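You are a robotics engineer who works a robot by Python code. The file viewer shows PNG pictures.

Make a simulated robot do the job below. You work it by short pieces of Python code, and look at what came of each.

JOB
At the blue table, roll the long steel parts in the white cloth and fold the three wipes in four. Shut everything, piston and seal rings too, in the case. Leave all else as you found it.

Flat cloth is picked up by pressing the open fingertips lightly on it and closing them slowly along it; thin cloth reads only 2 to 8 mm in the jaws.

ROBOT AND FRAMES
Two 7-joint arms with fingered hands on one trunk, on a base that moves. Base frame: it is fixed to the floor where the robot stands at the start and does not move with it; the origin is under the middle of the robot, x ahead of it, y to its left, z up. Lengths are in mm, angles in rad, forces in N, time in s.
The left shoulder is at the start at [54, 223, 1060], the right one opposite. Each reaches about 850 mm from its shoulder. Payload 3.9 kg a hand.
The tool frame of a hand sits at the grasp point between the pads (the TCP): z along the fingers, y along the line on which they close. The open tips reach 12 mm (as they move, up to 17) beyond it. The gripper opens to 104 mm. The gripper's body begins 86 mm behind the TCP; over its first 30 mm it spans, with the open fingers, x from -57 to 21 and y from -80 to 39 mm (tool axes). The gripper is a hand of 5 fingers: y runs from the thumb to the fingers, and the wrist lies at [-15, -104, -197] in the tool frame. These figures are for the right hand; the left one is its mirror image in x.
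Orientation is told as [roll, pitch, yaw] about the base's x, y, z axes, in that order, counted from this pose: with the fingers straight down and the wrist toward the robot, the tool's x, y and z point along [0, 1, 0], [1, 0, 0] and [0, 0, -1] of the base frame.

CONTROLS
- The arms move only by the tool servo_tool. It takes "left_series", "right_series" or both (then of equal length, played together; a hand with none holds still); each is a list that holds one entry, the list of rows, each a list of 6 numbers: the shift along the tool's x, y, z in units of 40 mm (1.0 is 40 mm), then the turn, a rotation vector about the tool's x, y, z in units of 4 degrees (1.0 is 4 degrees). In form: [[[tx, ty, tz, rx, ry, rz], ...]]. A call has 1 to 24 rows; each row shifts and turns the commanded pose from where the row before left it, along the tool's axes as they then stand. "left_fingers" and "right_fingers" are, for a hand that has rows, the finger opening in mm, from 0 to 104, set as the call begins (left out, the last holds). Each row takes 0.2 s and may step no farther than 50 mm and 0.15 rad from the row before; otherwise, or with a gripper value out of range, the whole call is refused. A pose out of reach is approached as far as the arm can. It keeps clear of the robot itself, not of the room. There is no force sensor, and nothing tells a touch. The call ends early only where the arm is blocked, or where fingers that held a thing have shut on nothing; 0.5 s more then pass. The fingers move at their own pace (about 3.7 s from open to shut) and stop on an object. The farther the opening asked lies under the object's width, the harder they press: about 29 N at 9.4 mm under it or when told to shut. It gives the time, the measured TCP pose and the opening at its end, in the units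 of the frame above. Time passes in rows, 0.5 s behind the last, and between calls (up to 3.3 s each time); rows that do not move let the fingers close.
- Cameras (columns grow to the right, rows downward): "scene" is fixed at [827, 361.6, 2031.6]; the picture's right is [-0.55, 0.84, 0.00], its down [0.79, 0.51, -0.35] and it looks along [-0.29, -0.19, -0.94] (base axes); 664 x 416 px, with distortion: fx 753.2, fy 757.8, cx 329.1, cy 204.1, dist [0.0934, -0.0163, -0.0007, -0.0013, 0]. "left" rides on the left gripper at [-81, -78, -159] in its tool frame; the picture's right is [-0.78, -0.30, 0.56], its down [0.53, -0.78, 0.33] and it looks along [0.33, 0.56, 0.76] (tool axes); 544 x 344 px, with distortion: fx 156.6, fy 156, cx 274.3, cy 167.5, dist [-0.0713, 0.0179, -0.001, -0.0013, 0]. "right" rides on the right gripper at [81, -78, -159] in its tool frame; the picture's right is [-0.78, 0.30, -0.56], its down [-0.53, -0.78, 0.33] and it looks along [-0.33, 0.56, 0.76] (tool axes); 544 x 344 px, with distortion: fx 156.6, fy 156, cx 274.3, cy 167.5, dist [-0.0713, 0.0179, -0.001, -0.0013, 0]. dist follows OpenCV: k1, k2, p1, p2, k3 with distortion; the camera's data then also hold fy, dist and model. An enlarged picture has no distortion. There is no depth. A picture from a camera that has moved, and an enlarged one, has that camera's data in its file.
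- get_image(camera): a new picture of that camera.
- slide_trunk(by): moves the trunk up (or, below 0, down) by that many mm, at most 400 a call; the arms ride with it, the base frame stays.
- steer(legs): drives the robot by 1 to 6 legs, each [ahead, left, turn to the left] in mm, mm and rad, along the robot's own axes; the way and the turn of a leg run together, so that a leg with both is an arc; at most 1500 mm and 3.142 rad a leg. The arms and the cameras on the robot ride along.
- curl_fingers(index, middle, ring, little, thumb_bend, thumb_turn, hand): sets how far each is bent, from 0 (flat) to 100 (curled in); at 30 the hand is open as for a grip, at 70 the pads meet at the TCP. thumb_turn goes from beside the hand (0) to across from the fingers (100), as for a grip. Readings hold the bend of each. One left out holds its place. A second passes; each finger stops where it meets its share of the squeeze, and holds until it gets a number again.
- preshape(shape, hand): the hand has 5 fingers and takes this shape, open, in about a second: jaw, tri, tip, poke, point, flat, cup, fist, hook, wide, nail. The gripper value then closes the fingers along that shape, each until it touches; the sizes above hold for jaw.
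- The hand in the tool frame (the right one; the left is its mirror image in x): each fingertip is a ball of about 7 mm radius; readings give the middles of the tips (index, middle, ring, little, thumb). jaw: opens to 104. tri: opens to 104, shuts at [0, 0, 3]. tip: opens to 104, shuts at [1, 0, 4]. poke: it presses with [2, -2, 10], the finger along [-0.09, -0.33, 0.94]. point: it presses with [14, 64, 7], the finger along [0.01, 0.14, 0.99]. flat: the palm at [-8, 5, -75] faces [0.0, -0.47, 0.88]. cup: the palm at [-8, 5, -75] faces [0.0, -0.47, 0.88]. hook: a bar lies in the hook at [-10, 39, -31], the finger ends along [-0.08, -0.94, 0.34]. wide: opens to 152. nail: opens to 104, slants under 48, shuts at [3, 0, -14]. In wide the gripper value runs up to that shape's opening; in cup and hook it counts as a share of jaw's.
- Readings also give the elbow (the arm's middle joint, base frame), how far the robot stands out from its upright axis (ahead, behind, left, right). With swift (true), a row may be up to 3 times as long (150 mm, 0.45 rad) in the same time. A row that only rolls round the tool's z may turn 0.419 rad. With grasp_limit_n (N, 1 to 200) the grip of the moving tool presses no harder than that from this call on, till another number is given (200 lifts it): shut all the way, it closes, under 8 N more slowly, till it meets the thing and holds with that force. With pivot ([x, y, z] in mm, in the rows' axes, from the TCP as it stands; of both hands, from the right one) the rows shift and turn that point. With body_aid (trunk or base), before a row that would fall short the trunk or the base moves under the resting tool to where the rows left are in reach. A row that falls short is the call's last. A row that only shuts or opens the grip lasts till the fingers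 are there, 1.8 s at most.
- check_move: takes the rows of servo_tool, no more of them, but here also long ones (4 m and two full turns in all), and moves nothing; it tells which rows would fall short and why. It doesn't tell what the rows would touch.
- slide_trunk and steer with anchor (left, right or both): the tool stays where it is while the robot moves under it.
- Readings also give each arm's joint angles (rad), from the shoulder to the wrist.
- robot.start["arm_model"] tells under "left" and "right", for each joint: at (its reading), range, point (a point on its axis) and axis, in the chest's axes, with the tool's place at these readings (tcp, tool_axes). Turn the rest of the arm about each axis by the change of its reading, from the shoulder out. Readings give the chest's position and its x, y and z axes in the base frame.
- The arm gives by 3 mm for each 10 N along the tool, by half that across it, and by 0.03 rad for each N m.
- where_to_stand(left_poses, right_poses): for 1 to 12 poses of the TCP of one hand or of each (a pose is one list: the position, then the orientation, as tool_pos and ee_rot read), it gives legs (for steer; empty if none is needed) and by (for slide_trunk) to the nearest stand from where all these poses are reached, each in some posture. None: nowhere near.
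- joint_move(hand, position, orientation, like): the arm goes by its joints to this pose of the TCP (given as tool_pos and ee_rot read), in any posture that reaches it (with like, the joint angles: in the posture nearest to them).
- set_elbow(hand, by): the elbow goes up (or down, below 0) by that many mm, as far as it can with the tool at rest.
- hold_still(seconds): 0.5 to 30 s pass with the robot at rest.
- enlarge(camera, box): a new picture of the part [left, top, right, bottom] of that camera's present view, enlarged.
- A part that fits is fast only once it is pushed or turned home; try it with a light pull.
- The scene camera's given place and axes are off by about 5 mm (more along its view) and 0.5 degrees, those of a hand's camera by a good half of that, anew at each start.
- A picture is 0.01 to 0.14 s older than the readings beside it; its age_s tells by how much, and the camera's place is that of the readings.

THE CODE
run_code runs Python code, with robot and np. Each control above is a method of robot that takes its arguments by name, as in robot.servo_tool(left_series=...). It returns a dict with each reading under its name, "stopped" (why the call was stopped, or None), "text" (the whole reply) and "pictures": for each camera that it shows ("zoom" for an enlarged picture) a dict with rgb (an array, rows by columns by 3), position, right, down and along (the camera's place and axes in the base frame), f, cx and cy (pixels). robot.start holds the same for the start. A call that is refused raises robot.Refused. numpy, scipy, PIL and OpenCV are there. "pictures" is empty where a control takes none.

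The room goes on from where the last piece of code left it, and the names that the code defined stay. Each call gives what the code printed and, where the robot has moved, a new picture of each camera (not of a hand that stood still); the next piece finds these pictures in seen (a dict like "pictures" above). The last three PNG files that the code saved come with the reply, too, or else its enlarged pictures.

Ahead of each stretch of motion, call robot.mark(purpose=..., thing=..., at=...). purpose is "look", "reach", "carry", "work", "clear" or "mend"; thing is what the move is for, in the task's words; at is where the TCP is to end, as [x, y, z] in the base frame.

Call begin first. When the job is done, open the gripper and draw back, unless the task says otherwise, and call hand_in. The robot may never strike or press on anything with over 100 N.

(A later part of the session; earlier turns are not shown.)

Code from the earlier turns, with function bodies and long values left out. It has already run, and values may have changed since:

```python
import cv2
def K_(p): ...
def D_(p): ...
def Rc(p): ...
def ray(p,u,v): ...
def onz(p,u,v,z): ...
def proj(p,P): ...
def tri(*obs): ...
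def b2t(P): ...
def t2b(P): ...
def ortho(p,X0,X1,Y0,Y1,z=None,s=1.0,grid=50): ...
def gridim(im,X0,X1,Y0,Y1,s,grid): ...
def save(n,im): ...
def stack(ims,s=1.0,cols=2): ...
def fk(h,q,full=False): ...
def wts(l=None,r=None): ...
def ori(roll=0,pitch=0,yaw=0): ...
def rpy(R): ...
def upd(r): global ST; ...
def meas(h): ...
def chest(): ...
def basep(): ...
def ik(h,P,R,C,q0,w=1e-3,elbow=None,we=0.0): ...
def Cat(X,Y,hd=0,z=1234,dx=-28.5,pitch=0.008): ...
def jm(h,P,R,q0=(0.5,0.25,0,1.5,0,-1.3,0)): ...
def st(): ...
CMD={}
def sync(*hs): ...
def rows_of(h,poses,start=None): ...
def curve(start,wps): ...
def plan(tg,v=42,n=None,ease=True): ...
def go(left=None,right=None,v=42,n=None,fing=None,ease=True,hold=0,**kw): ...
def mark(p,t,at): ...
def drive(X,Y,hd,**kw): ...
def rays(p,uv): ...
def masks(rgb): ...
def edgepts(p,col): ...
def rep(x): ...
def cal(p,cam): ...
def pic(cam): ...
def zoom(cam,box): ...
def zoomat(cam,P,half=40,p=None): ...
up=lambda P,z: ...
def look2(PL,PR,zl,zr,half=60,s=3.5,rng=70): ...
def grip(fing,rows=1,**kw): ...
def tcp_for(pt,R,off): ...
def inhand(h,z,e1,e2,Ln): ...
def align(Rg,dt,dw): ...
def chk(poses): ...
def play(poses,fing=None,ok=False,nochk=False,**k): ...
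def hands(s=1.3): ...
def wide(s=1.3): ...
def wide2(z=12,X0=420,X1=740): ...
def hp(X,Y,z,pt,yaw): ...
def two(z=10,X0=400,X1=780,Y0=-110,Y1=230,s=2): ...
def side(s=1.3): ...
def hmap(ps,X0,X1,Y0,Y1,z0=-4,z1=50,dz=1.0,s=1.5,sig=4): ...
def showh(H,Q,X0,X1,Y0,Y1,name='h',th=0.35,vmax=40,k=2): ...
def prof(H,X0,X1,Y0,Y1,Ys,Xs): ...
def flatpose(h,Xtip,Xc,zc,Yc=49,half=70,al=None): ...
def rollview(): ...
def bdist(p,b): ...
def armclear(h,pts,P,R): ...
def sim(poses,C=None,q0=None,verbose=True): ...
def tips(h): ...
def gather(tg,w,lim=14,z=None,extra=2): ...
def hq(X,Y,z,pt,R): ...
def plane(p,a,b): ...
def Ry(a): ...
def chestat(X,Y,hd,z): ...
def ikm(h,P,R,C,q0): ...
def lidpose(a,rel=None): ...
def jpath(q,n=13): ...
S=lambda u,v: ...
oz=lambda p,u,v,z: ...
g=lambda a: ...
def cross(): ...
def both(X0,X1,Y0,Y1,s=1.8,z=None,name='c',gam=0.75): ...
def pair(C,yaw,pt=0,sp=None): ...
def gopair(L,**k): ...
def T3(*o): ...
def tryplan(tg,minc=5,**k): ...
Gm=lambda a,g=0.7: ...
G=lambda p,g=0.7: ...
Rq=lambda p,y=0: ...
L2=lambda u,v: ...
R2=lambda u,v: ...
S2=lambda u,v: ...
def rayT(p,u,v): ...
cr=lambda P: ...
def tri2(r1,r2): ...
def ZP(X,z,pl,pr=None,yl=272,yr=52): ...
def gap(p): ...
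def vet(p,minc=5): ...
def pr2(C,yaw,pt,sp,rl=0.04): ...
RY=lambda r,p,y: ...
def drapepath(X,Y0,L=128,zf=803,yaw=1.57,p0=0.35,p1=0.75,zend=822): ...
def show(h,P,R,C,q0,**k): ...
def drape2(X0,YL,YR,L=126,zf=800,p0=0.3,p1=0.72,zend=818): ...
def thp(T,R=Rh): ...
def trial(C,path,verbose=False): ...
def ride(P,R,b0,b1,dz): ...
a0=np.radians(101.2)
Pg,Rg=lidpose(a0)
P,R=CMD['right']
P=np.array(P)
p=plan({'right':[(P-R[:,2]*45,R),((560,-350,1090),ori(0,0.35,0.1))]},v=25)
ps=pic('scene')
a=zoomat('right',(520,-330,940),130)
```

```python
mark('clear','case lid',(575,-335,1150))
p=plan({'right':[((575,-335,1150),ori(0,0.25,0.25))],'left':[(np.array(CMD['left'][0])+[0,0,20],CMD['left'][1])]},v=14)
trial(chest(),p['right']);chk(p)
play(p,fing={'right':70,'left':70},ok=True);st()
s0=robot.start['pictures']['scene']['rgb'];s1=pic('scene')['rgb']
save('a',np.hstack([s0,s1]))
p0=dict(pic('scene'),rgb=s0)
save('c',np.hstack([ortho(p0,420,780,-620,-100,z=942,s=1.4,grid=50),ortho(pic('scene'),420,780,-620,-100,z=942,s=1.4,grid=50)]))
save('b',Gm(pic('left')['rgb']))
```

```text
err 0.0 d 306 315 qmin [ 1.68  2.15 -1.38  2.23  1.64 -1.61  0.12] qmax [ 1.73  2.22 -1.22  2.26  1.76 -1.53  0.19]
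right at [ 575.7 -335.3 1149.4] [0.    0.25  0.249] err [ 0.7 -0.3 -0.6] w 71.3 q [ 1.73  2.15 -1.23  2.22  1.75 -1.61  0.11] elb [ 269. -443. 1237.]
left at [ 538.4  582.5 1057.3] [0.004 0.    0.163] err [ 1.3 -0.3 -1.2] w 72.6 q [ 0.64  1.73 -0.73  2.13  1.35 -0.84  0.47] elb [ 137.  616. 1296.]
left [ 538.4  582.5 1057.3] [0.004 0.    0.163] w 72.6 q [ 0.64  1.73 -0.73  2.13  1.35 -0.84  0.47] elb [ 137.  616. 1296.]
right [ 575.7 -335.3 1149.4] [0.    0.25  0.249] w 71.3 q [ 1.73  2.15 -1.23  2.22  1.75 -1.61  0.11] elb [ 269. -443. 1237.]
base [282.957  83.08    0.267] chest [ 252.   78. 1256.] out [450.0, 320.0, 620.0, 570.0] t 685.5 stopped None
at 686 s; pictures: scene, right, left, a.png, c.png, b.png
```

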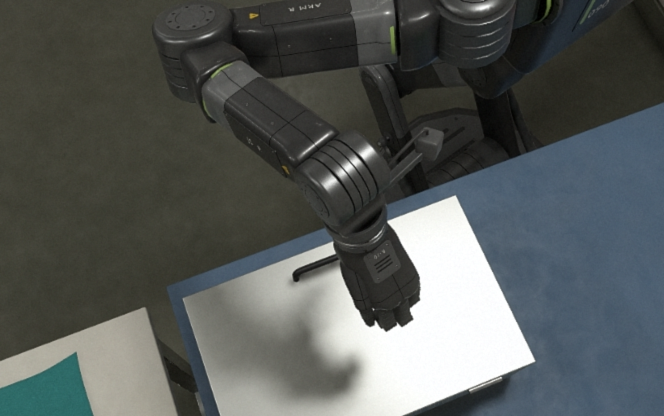

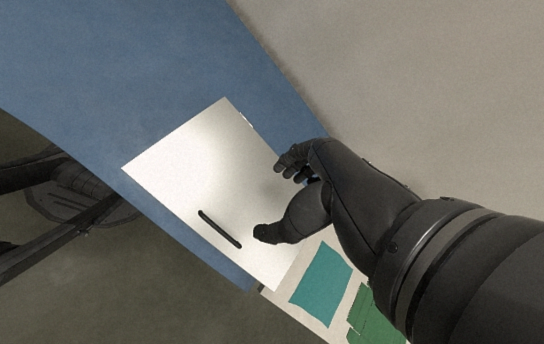

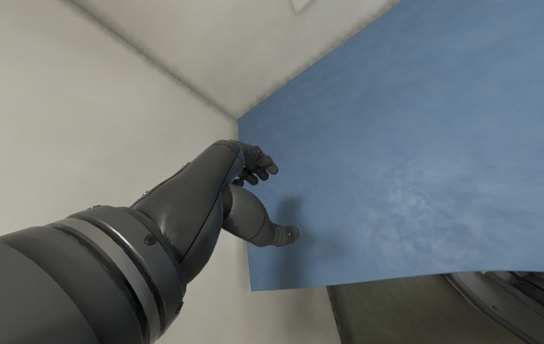

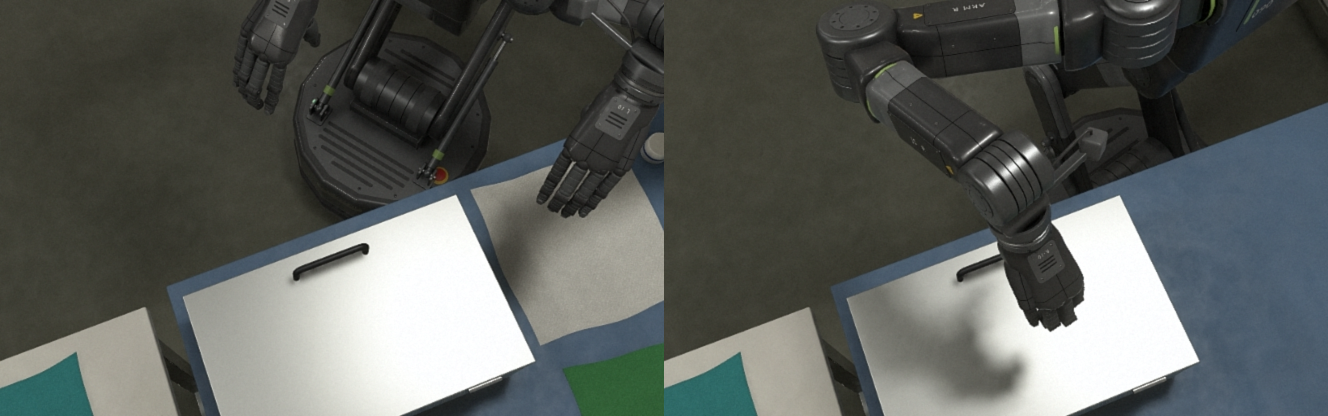

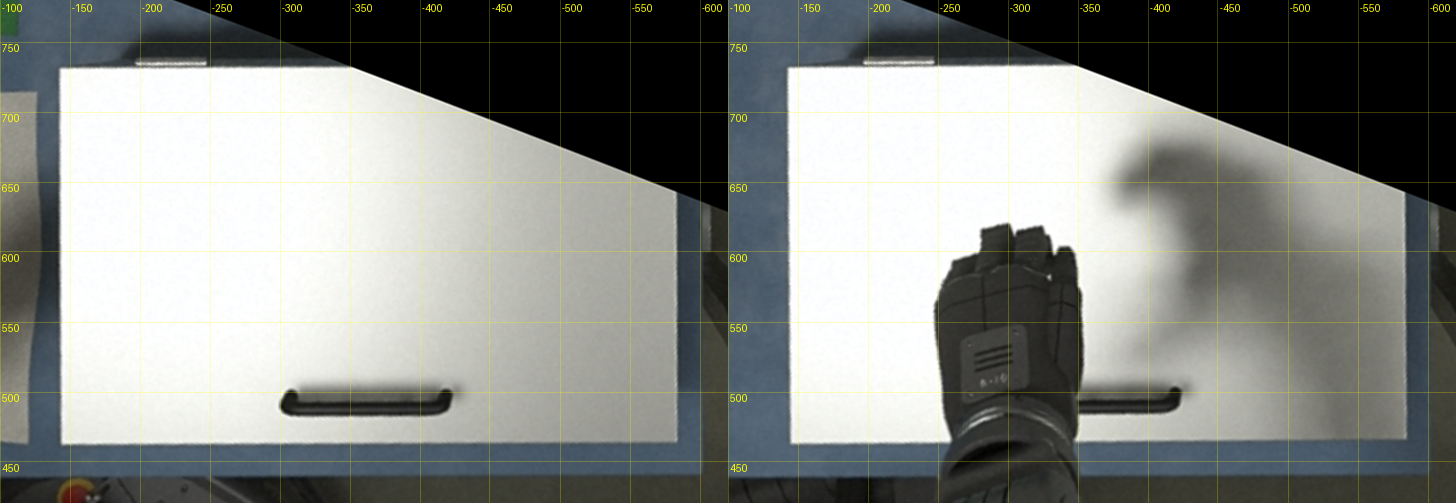

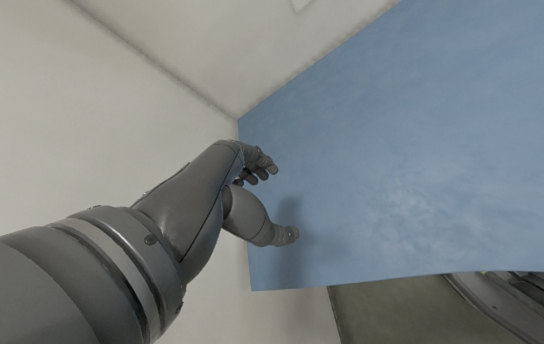

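Request:
hand_in()

```text
Handed in.
```

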